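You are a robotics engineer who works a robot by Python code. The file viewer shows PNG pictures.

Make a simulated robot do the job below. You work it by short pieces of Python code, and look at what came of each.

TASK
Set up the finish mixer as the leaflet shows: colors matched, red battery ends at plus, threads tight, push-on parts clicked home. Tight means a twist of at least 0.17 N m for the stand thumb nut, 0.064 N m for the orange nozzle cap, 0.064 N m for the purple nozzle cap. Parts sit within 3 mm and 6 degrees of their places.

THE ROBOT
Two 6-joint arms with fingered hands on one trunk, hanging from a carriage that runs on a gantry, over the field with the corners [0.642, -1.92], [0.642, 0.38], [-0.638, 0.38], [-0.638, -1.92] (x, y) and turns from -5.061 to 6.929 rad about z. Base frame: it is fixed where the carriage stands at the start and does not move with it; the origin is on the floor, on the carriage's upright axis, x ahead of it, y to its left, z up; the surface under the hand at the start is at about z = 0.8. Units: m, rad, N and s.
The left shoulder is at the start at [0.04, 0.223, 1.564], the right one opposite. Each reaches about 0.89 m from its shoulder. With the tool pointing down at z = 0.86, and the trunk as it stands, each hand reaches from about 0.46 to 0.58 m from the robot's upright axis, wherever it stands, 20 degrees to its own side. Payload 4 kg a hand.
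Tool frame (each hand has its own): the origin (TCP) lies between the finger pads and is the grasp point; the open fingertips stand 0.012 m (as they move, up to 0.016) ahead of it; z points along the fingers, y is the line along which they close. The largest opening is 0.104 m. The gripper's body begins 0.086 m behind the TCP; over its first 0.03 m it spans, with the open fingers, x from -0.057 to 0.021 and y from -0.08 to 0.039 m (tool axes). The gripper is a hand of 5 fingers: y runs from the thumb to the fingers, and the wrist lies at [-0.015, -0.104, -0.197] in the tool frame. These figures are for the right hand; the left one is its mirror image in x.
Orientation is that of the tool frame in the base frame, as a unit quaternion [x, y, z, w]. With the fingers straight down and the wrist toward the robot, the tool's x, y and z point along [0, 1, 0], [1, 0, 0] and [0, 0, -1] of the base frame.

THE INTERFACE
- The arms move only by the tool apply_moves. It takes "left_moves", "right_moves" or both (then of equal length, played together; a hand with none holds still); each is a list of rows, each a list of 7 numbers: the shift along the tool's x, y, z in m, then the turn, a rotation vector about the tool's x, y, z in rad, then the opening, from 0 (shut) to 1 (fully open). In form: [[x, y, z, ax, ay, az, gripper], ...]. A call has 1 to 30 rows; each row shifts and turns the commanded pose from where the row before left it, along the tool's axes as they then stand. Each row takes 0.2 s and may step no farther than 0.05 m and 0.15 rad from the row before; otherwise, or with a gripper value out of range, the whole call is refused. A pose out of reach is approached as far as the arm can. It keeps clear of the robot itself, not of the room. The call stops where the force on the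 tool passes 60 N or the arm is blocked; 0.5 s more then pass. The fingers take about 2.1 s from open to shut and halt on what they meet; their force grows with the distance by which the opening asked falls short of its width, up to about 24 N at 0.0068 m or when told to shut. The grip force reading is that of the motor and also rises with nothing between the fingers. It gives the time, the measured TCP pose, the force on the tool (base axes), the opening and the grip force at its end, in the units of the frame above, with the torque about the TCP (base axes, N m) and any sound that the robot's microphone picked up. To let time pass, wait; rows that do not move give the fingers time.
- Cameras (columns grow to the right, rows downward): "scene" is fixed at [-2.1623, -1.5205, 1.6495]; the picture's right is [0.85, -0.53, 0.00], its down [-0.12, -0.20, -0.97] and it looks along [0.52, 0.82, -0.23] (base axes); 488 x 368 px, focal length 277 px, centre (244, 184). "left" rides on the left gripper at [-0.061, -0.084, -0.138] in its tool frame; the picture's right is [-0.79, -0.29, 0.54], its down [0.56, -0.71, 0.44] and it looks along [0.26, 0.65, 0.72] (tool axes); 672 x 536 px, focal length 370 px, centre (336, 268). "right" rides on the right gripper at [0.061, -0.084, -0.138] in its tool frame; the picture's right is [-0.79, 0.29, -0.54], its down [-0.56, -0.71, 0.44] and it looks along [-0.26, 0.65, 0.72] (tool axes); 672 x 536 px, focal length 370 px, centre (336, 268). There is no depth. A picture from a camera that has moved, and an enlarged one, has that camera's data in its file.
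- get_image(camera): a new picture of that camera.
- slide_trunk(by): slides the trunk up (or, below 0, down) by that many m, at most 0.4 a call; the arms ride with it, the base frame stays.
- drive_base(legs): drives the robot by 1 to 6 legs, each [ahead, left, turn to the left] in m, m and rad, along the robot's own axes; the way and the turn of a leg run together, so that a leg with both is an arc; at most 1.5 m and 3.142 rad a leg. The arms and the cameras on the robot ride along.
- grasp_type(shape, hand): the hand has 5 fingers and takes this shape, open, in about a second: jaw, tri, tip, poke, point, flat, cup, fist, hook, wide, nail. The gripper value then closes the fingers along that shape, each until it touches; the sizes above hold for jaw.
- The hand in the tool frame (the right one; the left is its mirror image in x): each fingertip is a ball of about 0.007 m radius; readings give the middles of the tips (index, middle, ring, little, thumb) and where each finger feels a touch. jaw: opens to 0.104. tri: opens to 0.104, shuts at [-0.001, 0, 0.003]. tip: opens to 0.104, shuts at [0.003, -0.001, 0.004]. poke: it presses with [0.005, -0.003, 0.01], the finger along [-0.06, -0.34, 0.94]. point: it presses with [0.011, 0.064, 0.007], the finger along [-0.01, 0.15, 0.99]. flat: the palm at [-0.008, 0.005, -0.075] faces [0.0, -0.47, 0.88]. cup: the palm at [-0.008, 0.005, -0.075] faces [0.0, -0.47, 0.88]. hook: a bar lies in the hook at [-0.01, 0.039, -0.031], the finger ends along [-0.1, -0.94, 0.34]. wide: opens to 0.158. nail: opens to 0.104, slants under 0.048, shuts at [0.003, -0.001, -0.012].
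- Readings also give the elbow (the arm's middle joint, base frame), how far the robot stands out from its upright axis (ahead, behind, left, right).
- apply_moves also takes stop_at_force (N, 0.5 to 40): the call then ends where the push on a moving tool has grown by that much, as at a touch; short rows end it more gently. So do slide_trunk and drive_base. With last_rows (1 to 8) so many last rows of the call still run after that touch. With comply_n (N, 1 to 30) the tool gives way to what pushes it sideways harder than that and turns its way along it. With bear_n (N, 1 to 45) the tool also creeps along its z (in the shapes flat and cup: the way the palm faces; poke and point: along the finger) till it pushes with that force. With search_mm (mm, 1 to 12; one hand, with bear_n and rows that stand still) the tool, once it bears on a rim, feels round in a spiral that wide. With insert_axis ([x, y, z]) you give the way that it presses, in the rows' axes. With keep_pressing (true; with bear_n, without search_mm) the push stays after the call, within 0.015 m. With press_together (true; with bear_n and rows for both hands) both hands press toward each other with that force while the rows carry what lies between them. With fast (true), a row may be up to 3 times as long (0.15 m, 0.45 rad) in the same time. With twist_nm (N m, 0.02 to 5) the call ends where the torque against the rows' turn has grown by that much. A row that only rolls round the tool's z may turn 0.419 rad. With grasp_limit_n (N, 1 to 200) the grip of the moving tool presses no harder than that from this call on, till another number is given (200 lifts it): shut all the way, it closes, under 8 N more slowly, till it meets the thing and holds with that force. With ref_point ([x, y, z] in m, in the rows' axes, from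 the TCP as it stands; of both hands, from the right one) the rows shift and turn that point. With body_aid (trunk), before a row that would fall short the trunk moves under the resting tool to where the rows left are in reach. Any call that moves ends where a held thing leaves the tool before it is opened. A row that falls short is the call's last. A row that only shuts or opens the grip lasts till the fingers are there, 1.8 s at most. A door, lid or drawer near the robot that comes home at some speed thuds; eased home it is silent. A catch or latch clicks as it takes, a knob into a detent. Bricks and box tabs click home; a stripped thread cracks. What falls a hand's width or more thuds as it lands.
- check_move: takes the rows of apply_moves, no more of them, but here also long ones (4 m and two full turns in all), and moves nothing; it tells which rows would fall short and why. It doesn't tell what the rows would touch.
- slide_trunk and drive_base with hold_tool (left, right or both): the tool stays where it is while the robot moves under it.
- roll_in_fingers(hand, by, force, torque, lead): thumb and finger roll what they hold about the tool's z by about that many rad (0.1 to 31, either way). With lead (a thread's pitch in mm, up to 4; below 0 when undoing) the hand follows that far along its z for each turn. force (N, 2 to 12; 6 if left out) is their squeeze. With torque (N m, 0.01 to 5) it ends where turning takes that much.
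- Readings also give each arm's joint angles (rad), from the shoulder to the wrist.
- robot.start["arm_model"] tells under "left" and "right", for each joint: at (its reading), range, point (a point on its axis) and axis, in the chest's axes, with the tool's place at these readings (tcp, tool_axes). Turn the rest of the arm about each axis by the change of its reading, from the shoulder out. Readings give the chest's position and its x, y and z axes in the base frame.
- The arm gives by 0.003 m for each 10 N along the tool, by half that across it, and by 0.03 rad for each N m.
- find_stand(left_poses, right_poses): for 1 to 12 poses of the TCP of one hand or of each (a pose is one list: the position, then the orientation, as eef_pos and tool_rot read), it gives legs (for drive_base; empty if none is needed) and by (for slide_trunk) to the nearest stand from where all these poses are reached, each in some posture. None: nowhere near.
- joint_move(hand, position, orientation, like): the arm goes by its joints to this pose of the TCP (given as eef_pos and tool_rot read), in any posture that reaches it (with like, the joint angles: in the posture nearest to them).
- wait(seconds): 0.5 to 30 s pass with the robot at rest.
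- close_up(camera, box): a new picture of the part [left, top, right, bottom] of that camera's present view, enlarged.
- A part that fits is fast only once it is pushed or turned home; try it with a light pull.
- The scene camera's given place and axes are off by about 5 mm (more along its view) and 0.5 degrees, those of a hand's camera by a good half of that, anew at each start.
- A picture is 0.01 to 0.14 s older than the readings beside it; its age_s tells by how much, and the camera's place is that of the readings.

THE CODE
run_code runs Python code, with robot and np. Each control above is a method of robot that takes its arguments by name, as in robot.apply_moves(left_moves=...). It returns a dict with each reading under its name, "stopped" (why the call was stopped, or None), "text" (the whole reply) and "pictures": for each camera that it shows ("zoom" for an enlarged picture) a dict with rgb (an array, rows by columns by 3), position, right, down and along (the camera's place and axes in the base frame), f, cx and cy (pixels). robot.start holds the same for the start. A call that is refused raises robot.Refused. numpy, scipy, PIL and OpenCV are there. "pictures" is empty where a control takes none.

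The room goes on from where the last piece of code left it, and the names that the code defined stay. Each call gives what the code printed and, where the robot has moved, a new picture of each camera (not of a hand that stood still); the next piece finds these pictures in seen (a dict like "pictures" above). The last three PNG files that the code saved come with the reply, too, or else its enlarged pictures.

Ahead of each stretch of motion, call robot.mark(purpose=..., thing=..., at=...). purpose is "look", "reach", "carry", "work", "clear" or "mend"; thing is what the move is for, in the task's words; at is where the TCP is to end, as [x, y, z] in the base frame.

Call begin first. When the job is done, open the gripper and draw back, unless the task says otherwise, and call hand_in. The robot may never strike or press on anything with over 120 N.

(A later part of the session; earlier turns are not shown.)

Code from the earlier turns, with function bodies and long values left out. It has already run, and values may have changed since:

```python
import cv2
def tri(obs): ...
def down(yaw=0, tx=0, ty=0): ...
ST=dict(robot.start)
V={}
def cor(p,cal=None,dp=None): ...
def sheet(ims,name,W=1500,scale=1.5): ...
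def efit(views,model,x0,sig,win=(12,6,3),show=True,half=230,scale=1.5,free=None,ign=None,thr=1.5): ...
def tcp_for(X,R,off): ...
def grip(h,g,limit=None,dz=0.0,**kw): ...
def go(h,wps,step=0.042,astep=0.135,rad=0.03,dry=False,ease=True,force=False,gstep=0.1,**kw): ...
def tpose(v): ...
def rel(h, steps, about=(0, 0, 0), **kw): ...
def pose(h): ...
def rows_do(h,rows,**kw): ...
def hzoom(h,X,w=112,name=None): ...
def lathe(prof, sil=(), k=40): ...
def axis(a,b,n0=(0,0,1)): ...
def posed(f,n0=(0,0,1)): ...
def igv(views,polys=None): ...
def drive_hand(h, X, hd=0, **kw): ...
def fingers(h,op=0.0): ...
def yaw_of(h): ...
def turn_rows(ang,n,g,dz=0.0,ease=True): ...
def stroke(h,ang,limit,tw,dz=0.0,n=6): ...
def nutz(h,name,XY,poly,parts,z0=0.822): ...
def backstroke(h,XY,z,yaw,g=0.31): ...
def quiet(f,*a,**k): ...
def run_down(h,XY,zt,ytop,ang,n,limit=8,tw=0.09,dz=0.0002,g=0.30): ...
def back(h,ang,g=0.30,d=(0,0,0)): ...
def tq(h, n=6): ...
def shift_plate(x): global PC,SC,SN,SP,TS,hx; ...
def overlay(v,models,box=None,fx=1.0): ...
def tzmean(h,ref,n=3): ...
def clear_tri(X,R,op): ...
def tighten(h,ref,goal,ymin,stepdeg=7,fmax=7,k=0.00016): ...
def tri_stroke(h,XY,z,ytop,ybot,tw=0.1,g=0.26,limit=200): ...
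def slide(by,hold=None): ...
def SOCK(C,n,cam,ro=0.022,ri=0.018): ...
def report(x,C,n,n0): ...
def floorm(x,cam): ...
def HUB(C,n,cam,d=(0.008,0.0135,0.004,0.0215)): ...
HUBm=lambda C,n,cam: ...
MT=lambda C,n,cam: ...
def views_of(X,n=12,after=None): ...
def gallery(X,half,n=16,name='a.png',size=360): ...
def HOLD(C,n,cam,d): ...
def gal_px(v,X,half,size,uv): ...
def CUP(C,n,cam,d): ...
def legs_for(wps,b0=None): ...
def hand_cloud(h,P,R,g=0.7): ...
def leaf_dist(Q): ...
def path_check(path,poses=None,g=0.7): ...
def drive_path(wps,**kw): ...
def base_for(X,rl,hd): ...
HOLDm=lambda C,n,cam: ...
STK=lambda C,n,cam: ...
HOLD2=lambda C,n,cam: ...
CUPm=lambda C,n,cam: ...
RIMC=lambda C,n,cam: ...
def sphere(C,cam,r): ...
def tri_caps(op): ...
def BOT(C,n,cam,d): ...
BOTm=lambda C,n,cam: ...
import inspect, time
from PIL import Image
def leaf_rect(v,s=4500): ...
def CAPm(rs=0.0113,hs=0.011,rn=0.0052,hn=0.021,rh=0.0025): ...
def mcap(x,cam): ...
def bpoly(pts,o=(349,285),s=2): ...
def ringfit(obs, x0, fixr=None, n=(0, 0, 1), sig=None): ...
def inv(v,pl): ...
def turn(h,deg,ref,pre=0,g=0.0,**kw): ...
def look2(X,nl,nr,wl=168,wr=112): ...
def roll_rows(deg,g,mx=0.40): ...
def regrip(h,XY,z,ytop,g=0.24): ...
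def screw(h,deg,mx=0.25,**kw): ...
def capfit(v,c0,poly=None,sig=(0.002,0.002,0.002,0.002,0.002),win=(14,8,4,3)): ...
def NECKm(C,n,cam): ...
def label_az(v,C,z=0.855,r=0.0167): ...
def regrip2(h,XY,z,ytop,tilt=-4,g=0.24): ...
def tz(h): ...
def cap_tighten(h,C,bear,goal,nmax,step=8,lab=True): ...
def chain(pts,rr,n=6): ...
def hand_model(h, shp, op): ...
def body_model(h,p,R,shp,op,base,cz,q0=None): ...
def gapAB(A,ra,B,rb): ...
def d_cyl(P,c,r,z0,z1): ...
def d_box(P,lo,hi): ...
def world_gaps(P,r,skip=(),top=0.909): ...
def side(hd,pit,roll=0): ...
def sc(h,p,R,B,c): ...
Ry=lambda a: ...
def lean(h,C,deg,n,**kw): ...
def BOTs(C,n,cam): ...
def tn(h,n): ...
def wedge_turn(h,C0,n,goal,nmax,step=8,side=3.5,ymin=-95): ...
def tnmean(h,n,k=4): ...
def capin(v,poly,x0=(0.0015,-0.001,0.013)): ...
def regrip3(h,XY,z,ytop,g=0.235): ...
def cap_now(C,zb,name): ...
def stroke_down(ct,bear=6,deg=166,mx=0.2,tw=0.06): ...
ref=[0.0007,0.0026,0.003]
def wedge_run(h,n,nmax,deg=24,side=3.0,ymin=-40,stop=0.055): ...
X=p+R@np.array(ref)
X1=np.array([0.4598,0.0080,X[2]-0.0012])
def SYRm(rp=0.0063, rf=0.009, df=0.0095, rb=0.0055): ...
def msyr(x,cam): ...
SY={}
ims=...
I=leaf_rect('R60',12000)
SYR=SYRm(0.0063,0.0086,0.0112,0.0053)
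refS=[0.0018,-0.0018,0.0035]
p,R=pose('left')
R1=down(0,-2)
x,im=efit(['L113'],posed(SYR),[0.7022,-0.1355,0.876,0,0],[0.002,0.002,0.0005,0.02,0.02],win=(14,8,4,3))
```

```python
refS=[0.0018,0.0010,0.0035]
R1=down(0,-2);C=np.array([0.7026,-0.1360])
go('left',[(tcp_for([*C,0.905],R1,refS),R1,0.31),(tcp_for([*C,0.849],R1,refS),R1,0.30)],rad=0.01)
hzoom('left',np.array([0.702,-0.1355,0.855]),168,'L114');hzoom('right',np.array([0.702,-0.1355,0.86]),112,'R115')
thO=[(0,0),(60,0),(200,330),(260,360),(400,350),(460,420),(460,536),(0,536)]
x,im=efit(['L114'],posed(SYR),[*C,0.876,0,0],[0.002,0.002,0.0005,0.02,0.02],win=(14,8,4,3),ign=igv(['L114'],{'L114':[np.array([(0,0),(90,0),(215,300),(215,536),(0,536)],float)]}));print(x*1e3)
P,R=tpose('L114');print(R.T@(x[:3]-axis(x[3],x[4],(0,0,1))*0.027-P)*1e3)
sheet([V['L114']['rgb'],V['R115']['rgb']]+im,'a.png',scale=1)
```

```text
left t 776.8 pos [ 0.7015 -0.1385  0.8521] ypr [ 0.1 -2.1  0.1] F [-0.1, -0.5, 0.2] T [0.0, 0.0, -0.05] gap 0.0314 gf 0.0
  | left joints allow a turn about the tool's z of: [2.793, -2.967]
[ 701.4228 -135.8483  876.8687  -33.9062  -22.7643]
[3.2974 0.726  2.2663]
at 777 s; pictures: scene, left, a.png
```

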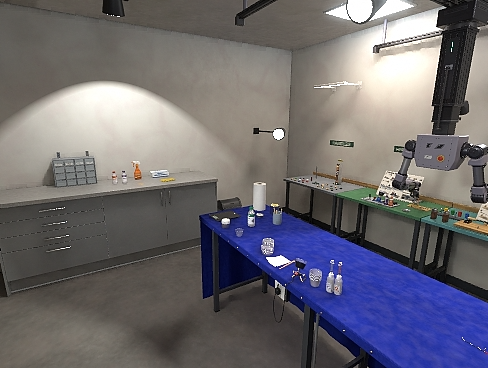

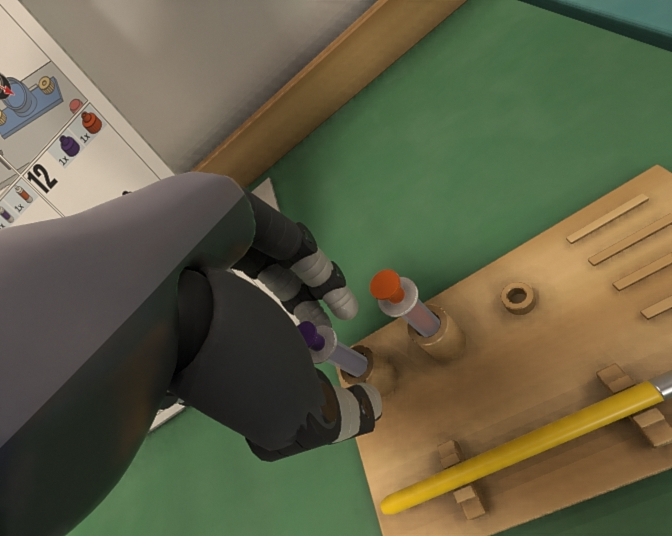

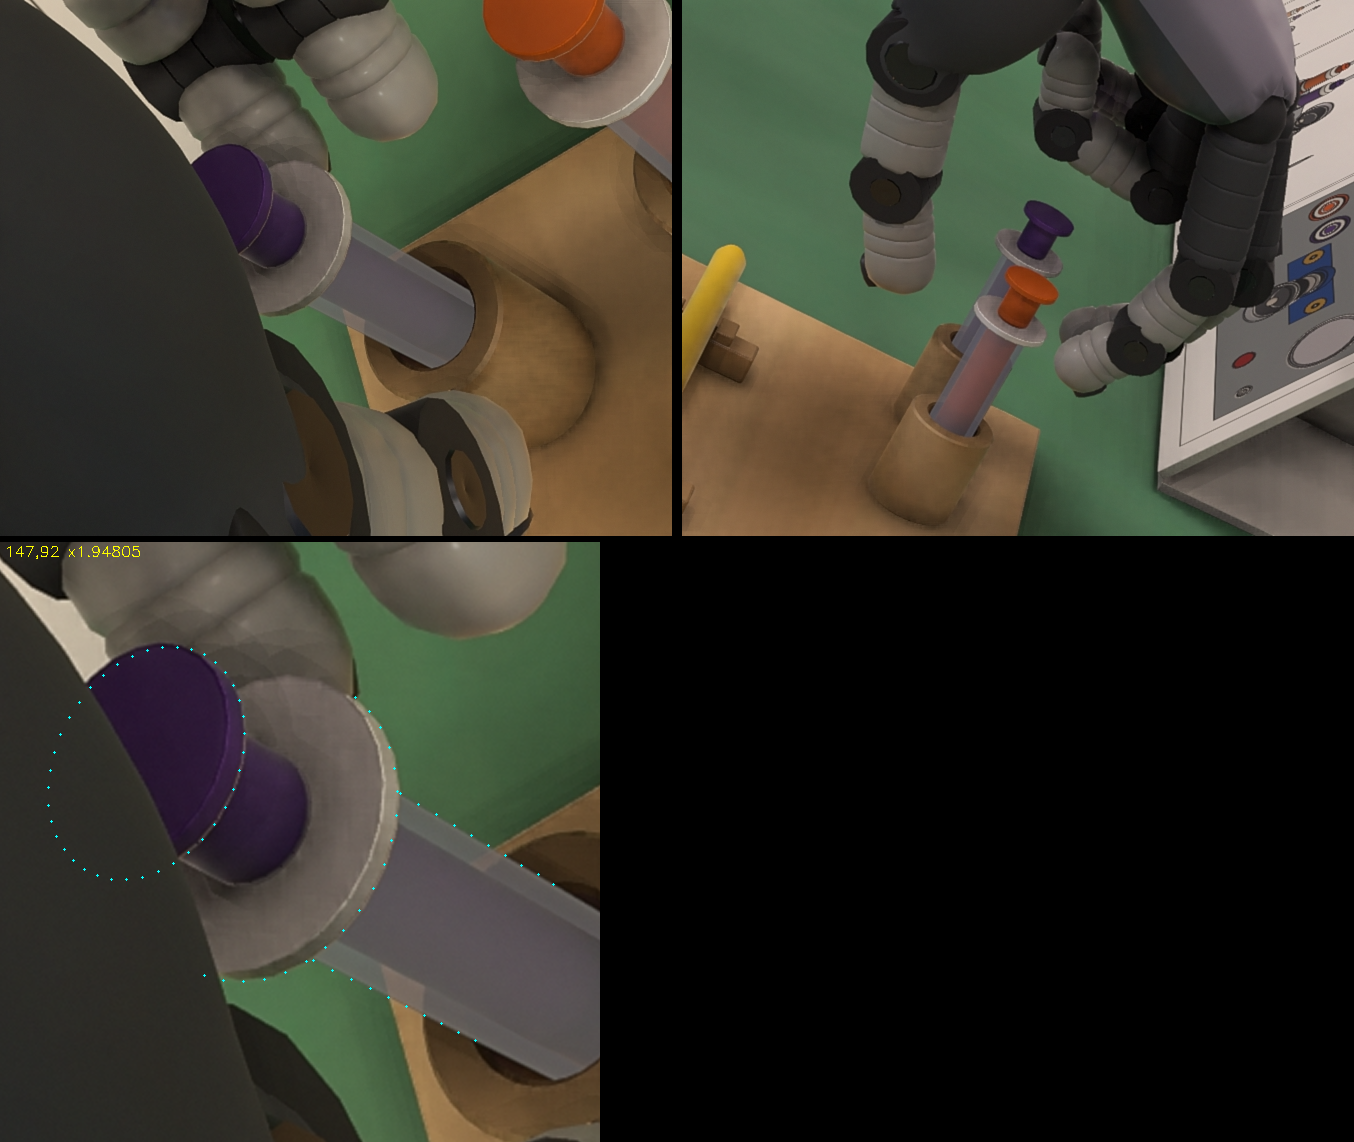

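```python
ST['left_touch']=None
rows_do('left',[[0.0008,-0.0003,0,0,0,0,0.2]]+[[0,0,0,0,0,0,0.0]]*3,grasp_limit_n=12)
print(ST['left_fingertips'])
look2(np.array([0.702,-0.1355,0.85]),'L115','R116')
```

```text
left t 779.3 pos [ 0.7011 -0.1375  0.8517] ypr [ 0.1 -2.1  0.1] F [-0.4, 0.0, 0.6] T [0.0, -0.06, -0.02] gap 0.0051 gf 8.3
  | left_mean force: [0.07, -0.25, 0.04]
  | left_touch: [[-0.0017, 0.0041, 0.0035], [0.0063, 0.0052, 0.0031], -, -, [0.0007, -0.0032, 0.0026]]
  | right_mean force: [-0.14, 0.04, 0.16]
  | left joints allow a turn about the tool's z of: [2.793, -2.967]
[[-0.0057, 0.0079, 0.0045], [0.0098, 0.0093, 0.0036], [0.0262, -0.0076, -0.0577], [0.0422, -0.0103, -0.0647], [0.0001, -0.0092, 0.002]]
at 779 s; pictures: scene, left, a.png
```

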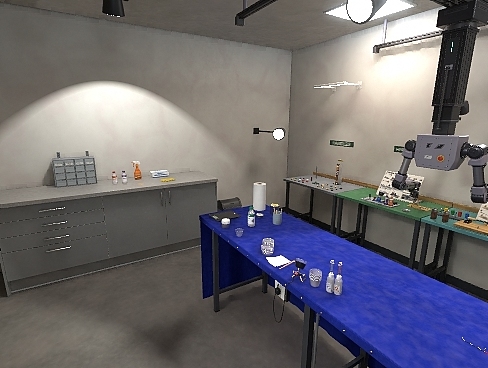

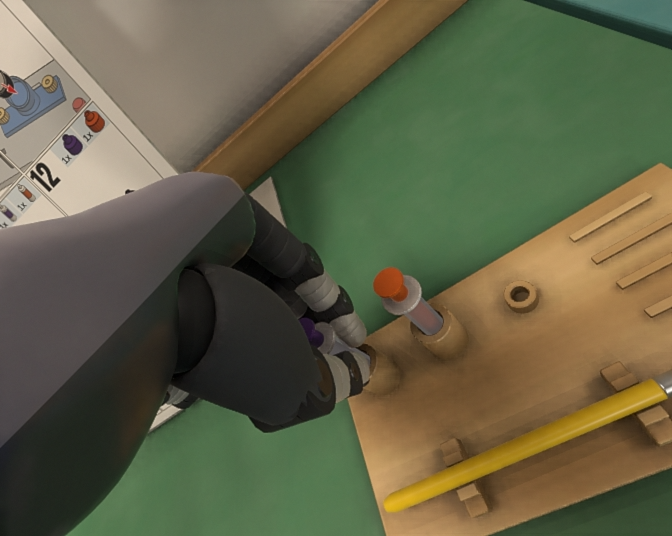

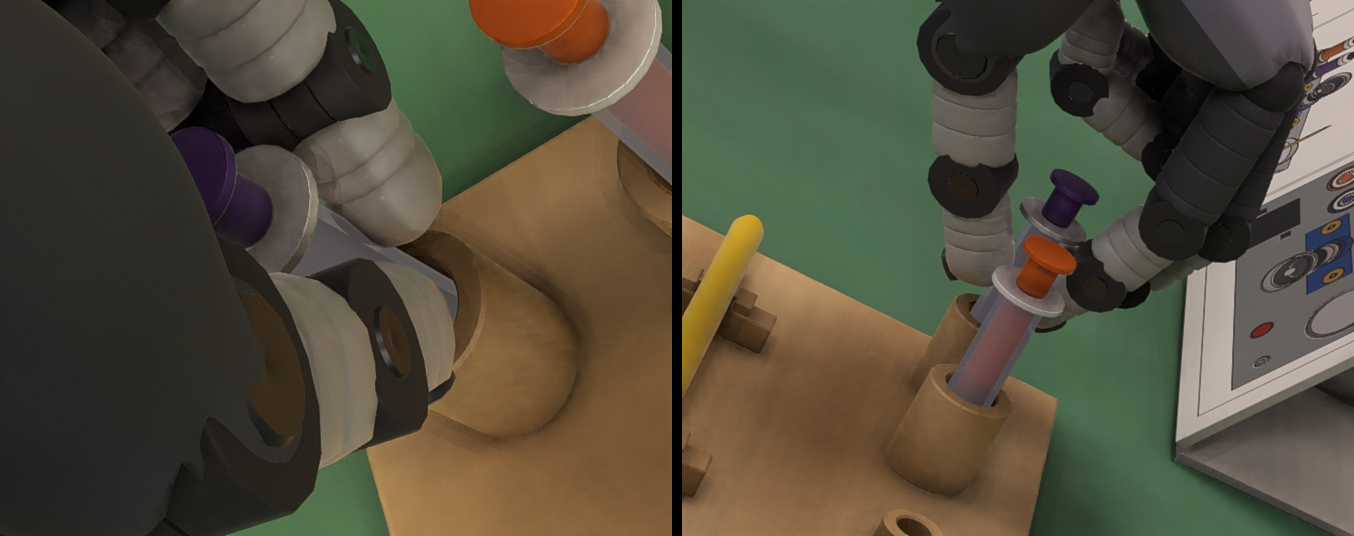

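```python
p,R=pose('left')
robot.mark(purpose='carry',thing='purple syringe',at=[0.459,0.007,0.945])
ST['left_touch']=None
go('left',[(np.array([p[0],p[1],0.963]),R,0.0)],step=0.03)
print(ST['left_fingertips'],ST['left_touch'])
P,R=pose('left');look2(P+[0,0,-0.02],'L116','R117',wl=134)
```

```text
left t 780.8 pos [ 0.7009 -0.1371  0.9632] ypr [ 0.2 -2.1  0.1] F [0.0, 0.1, 0.2] T [0.03, 0.0, 0.0] gap 0.0032 gf 8.3
  | left_touch: [[-0.0025, 0.0041, 0.0042], [0.0067, 0.0042, 0.0035], -, -, [0.0016, -0.0036, 0.003]]
  | left joints allow a turn about the tool's z of: [1.92, -2.094]
[[-0.0061, 0.0068, 0.0039], [0.0104, 0.0083, 0.0023], [0.027, -0.0045, -0.0659], [0.0436, -0.0071, -0.0708], [-0.0007, -0.0087, 0.0029]] [[-0.0025, 0.0041, 0.0042], [0.0067, 0.0042, 0.0035], None, None, [0.0016, -0.0036, 0.003]]
at 781 s; pictures: scene, left, a.png
```

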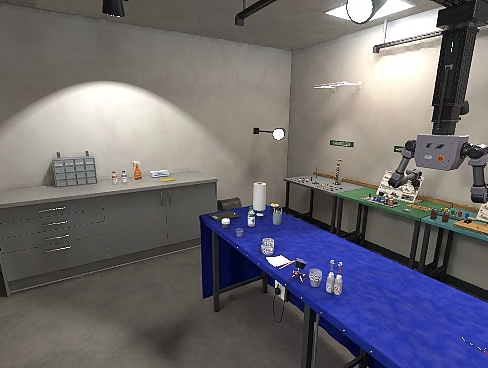

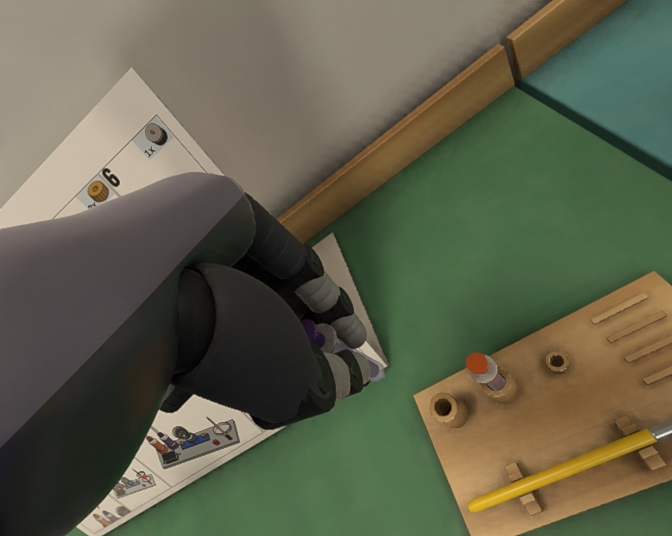

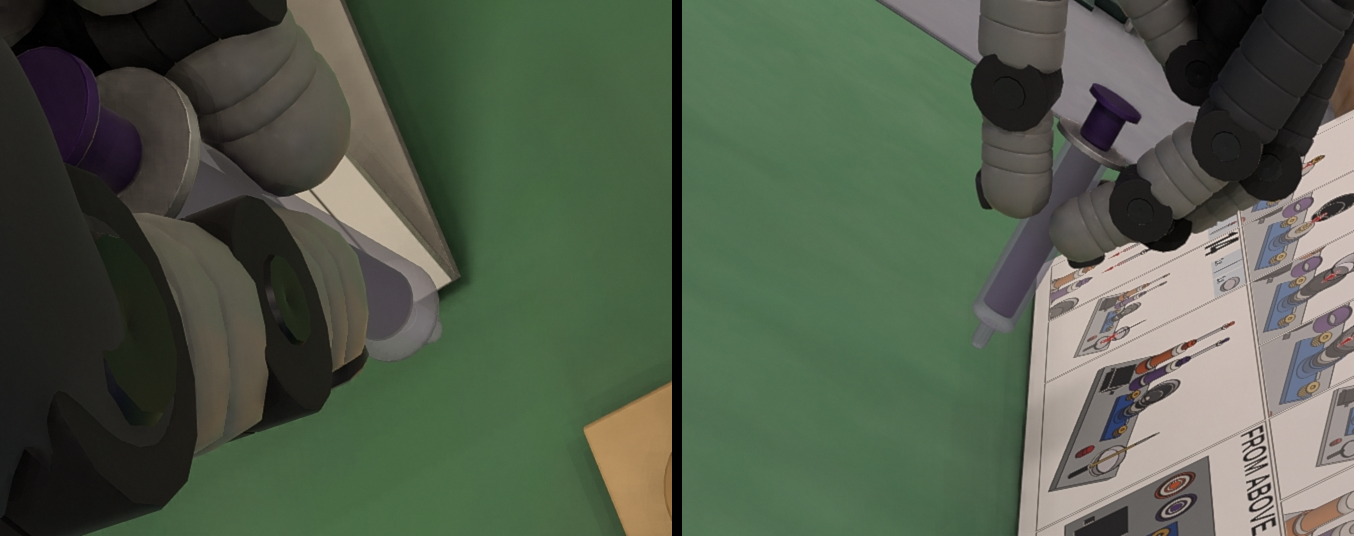

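```python
Image.fromarray(cv2.resize(V['R117']['rgb'][60:380,220:540],None,fx=4,fy=4,interpolation=cv2.INTER_CUBIC)).save('a.png')
hzoom('left',P+[0,0,-0.03],112,'L117');Image.fromarray(cv2.resize(V['L117']['rgb'],None,fx=2,fy=2,interpolation=cv2.INTER_CUBIC)).save('b.png')
```

```text
at 781 s; pictures: a.png, b.png
```

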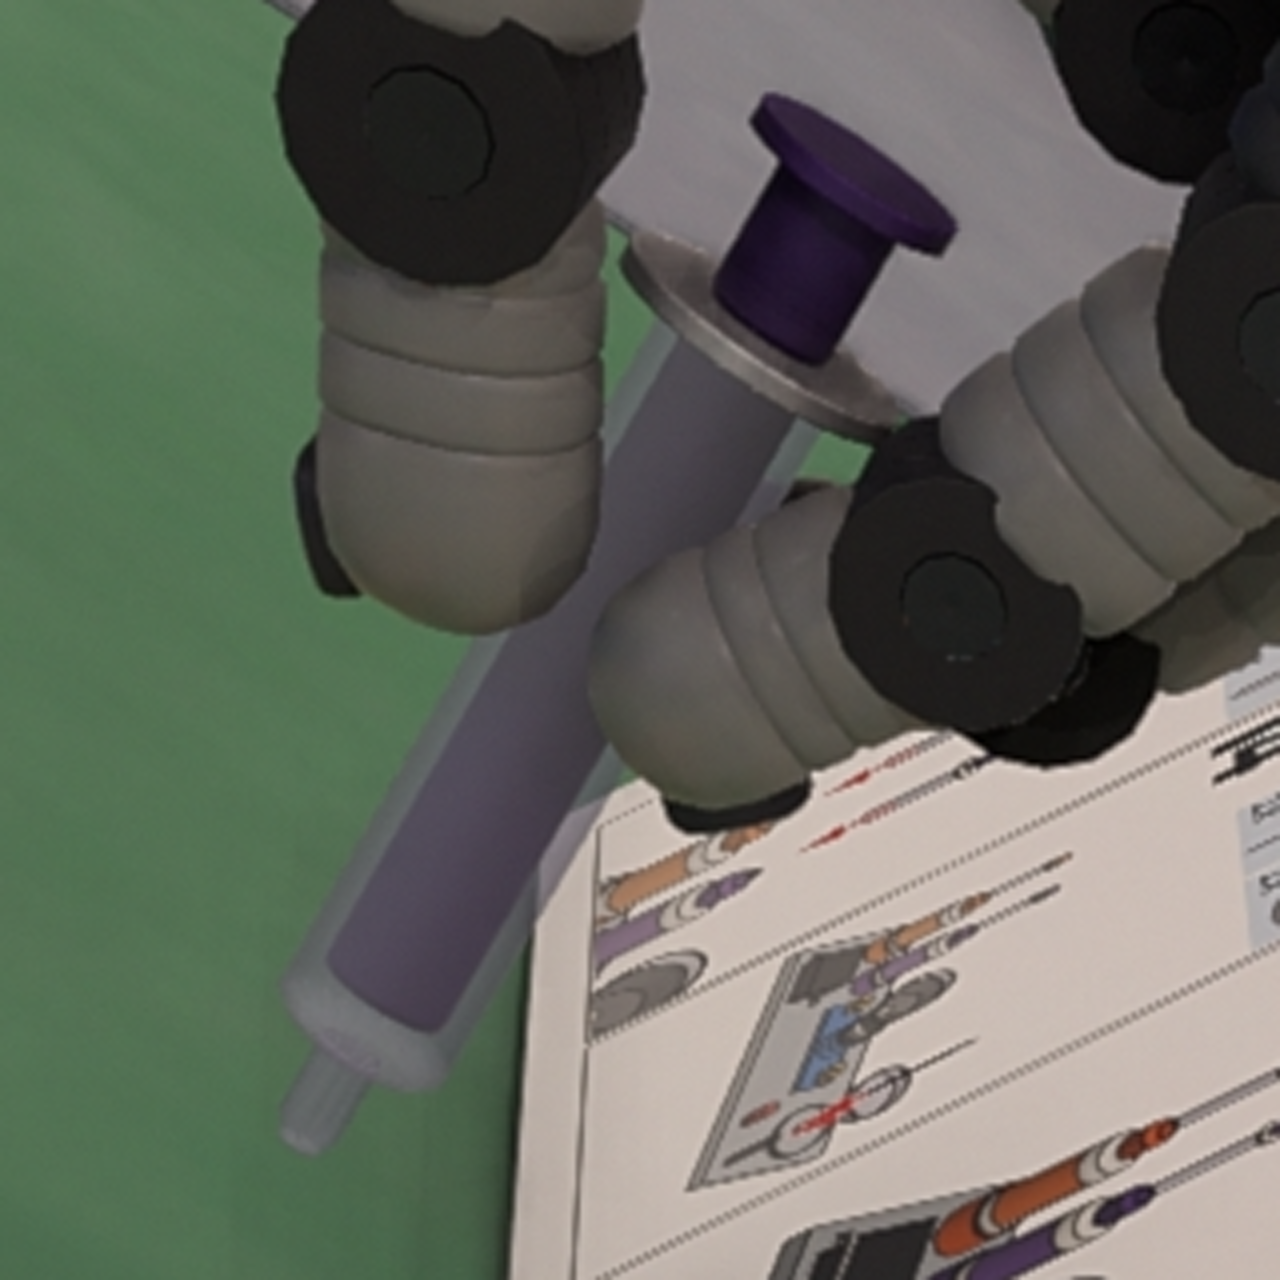

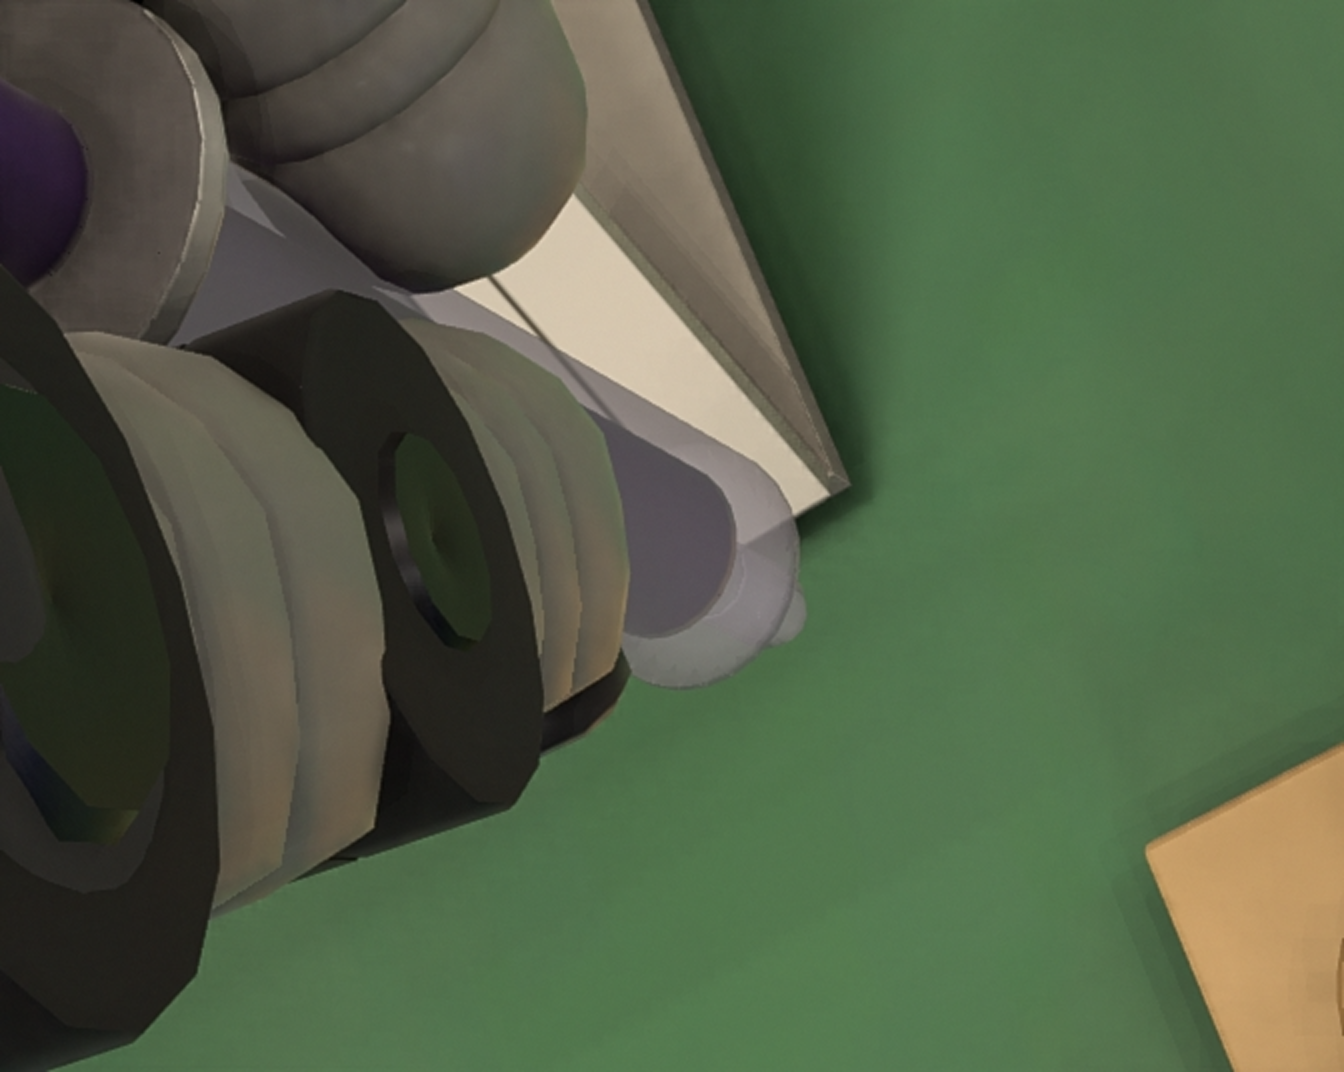

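```python
def SYRf(L=0.068,lt=0.0065,rt=0.0018):
    return lathe([(L,0.0063,'all'),(L-0.0112,0.0086,'front'),(lt+0.0006,0.0050,'front'),(0.0002,rt-0.0002,'front')],[(lt+0.003,0.0053,0.028,0.0053),(0.001,rt,lt-0.002,rt+0.0001)],k=32)
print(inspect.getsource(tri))
tipL=np.array([770,609])/2;tipR=np.array([303,1137])/4+[220,60]
try: Xt=tri([('L117',tipL),('R117',tipR)])
except Exception as e: print('E',e)
print(Xt)
```

```text
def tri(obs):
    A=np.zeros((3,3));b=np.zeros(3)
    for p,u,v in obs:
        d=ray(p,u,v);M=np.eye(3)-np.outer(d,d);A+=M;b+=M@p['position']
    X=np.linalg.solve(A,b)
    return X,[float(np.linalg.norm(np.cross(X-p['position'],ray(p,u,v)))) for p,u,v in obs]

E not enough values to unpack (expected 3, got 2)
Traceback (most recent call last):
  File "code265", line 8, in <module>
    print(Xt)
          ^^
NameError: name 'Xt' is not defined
at 781 s; pictures: none, as the robot has not moved
```

```python
Xt,e=tri([(cor(V['L117']),*tipL),(cor(V['R117']),*tipR)]);print(Xt*1e3,e)
P,R=pose('left')
thL=np.array([(0,0),(25,50),(70,165),(130,210),(200,205),(250,195),(330,215),(368,280),(365,350),(365,536),(0,536)],float);ixL=np.array([(165,70),(200,140),(280,195),(350,160),(350,0),(165,0)],float)
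thR=np.array([(290,60),(295,210),(340,222),(372,200),(378,60)],float);ixR=np.array([(365,225),(380,200),(430,178),(445,150),(540,100),(540,280),(385,270)],float)
def msf(x,cam): return SYRf(x[5])(np.array(x[:3]),axis(x[3],x[4],(0,0,1)),cam)
x,im=efit(['L116','R117'],msf,[*Xt,0,0,0.068],[0.001,0.001,0.001,0.05,0.05,0.001],win=(10,6,3),ign=igv(['L116','R117'],{'L116':[thL,ixL],'R117':[thR,ixR]}));print(x*1e3)
ns=axis(x[3],x[4],(0,0,1));print('tip tool',R.T@(x[:3]-P)*1e3,'axis world deg',np.degrees(ns[:2]),'grip pt',R.T@(x[:3]+ns*0.041-P)*1e3)
sheet(im,'a.png',scale=1)
```

```text
[ 701.7742 -135.5818  921.5303] [0.0001967635914948115, 0.00019676359149472077]
[ 701.5777 -135.675   921.3033   13.6214   14.7309   67.9236]
tip tool [ 1.3689 -0.9236 41.8819] axis world deg [0.7803 0.8438] grip pt [2.0162 1.1639 0.9402]
at 781 s; pictures: a.png
```

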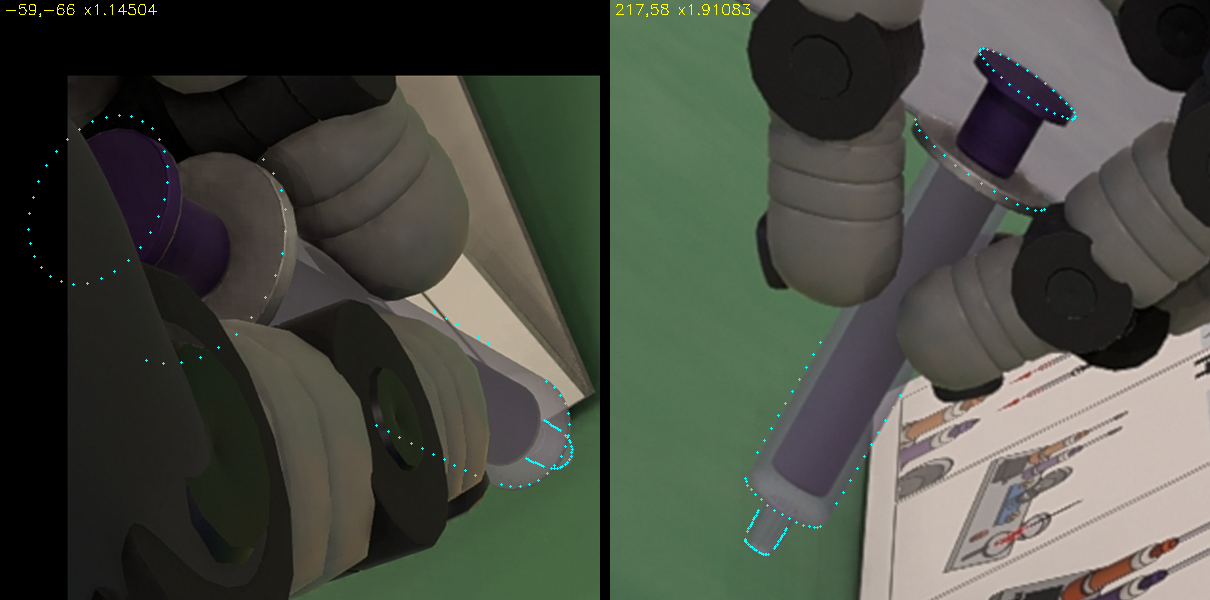

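```python
TIP=np.array([0.0014,-0.0009,0.0419])
drive_hand('left',tcp_for([0.4595,0.0082,0.92],pose('left')[1],TIP))
hzoom('left',np.array([0.4595,0.0082,0.915]),112,'L118');hzoom('right',np.array([0.4595,0.0082,0.915]),112,'R118')
Image.fromarray(cv2.resize(V['L118']['rgb'],None,fx=2,fy=2,interpolation=cv2.INTER_CUBIC)).save('a.png')
Image.fromarray(cv2.resize(V['R118']['rgb'][100:420,170:490],None,fx=4,fy=4,interpolation=cv2.INTER_CUBIC)).save('b.png')
```

```text
base [ 0.0169 -0.3329  0.0023] 1.4262 None L [0.4586 0.0087 0.9633] R [ 0.4858 -0.4515  1.0309]
at 783 s; pictures: scene, right, left, a.png, b.png
```

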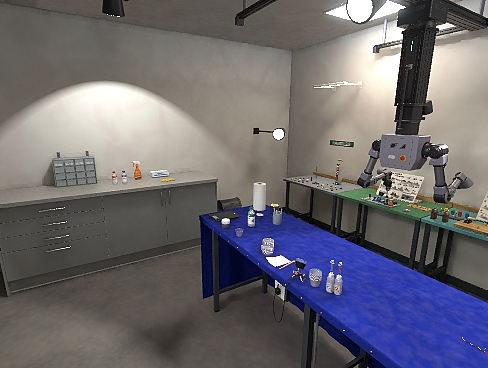

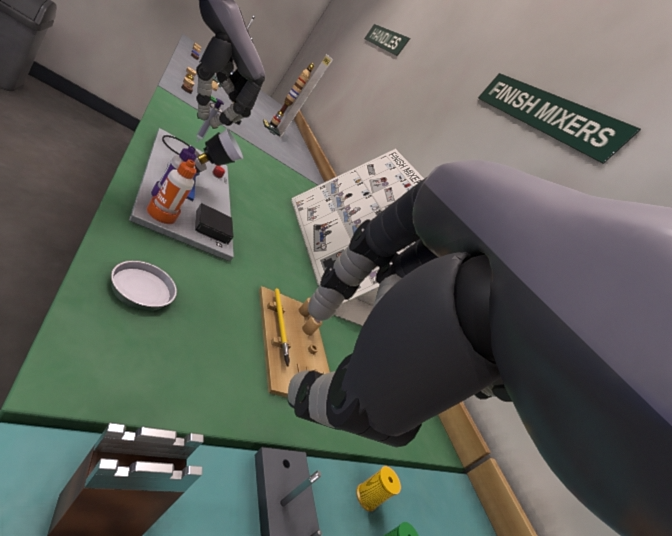

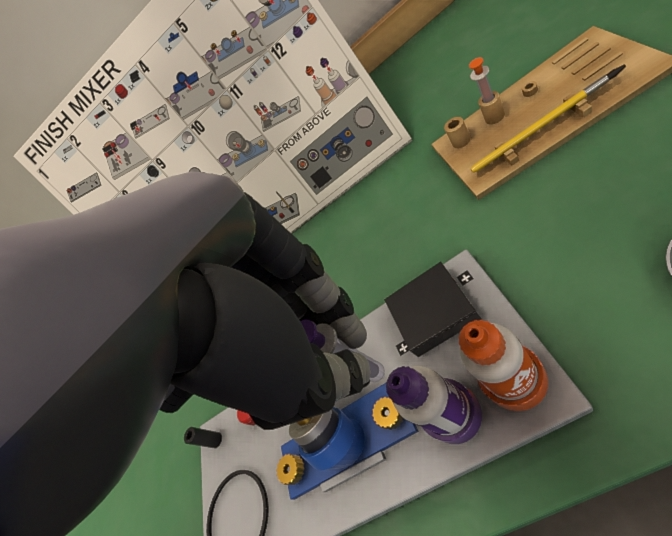

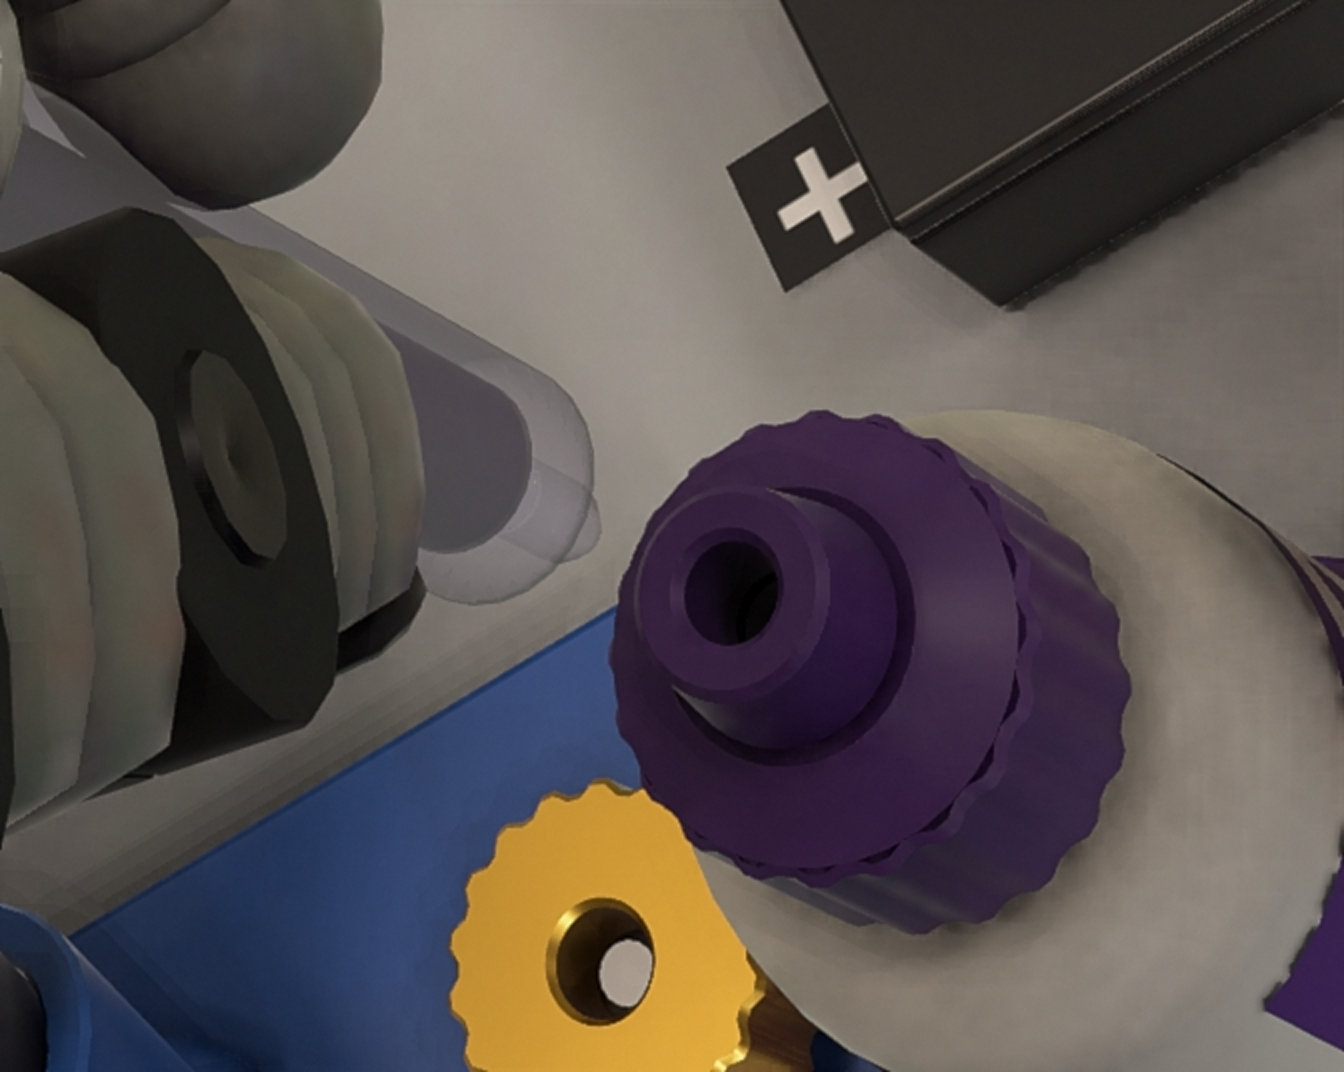

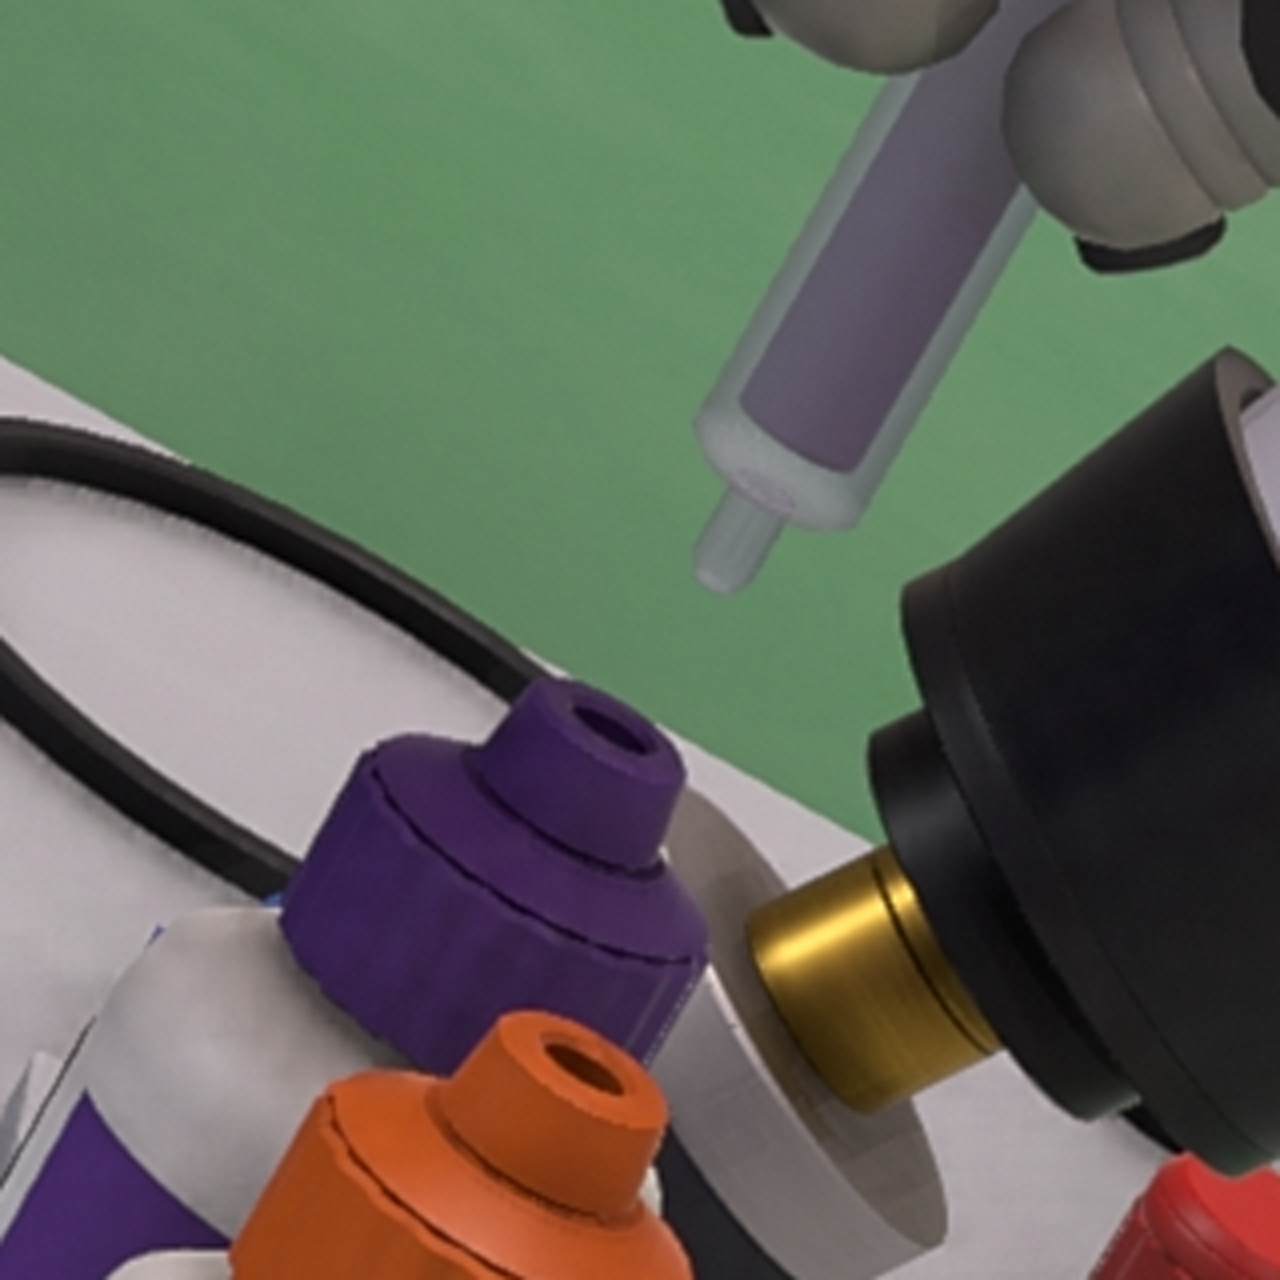

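```python
def tri2(vl,pl,vr,pr): return tri([(cor(V[vl]),*pl),(cor(V[vr]),*pr)])
Xt,e1=tri2('L118',np.array([566,525])/2,'R118',np.array([720,578])/4+[170,100])
Xh,e2=tri2('L118',np.array([727,590])/2,'R118',np.array([612,721])/4+[170,100])
print(Xt*1e3,Xh*1e3,(Xh-Xt)*1e3,e1,e2)
d=Xh-Xt+[0,0,0.0028]
p,R=pose('left')
rel('left',[(d,[0,-0.7,0],0.0)],about=TIP,step=0.005,grasp_limit_n=20)
hzoom('left',np.array([0.4595,0.0082,0.912]),112,'L119');hzoom('right',np.array([0.4595,0.0082,0.915]),112,'R119')
Image.fromarray(cv2.resize(V['L119']['rgb'][130:430,170:500],None,fx=4,fy=4,interpolation=cv2.INTER_CUBIC)).save('a.png')
Image.fromarray(cv2.resize(V['R119']['rgb'][180:380,220:420],None,fx=6,fy=6,interpolation=cv2.INTER_CUBIC)).save('b.png')
```

```text
[459.8497  10.4658 920.9622] [458.2817   8.1398 910.4151] [ -1.568   -2.326  -10.5471] [0.00023629487507312414, 0.00023629487507316815] [0.00021781712688188207, 0.00021781712688181756]
left t 784.0 pos [0.4564 0.0059 0.9558] ypr [-0.1 -2.8  0.2] F [0.4, -0.3, 0.1] T [0.01, 0.01, 0.0] gap 0.0032 gf 14.6
  | left_touch: [[-0.0022, 0.0043, 0.0028], [0.007, 0.0045, 0.0038], -, -, [0.0015, -0.0037, 0.0034]]
  | left joints allow a turn about the tool's z of: [1.92, -2.094]
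at 784 s; pictures: scene, left, a.png, b.png
```

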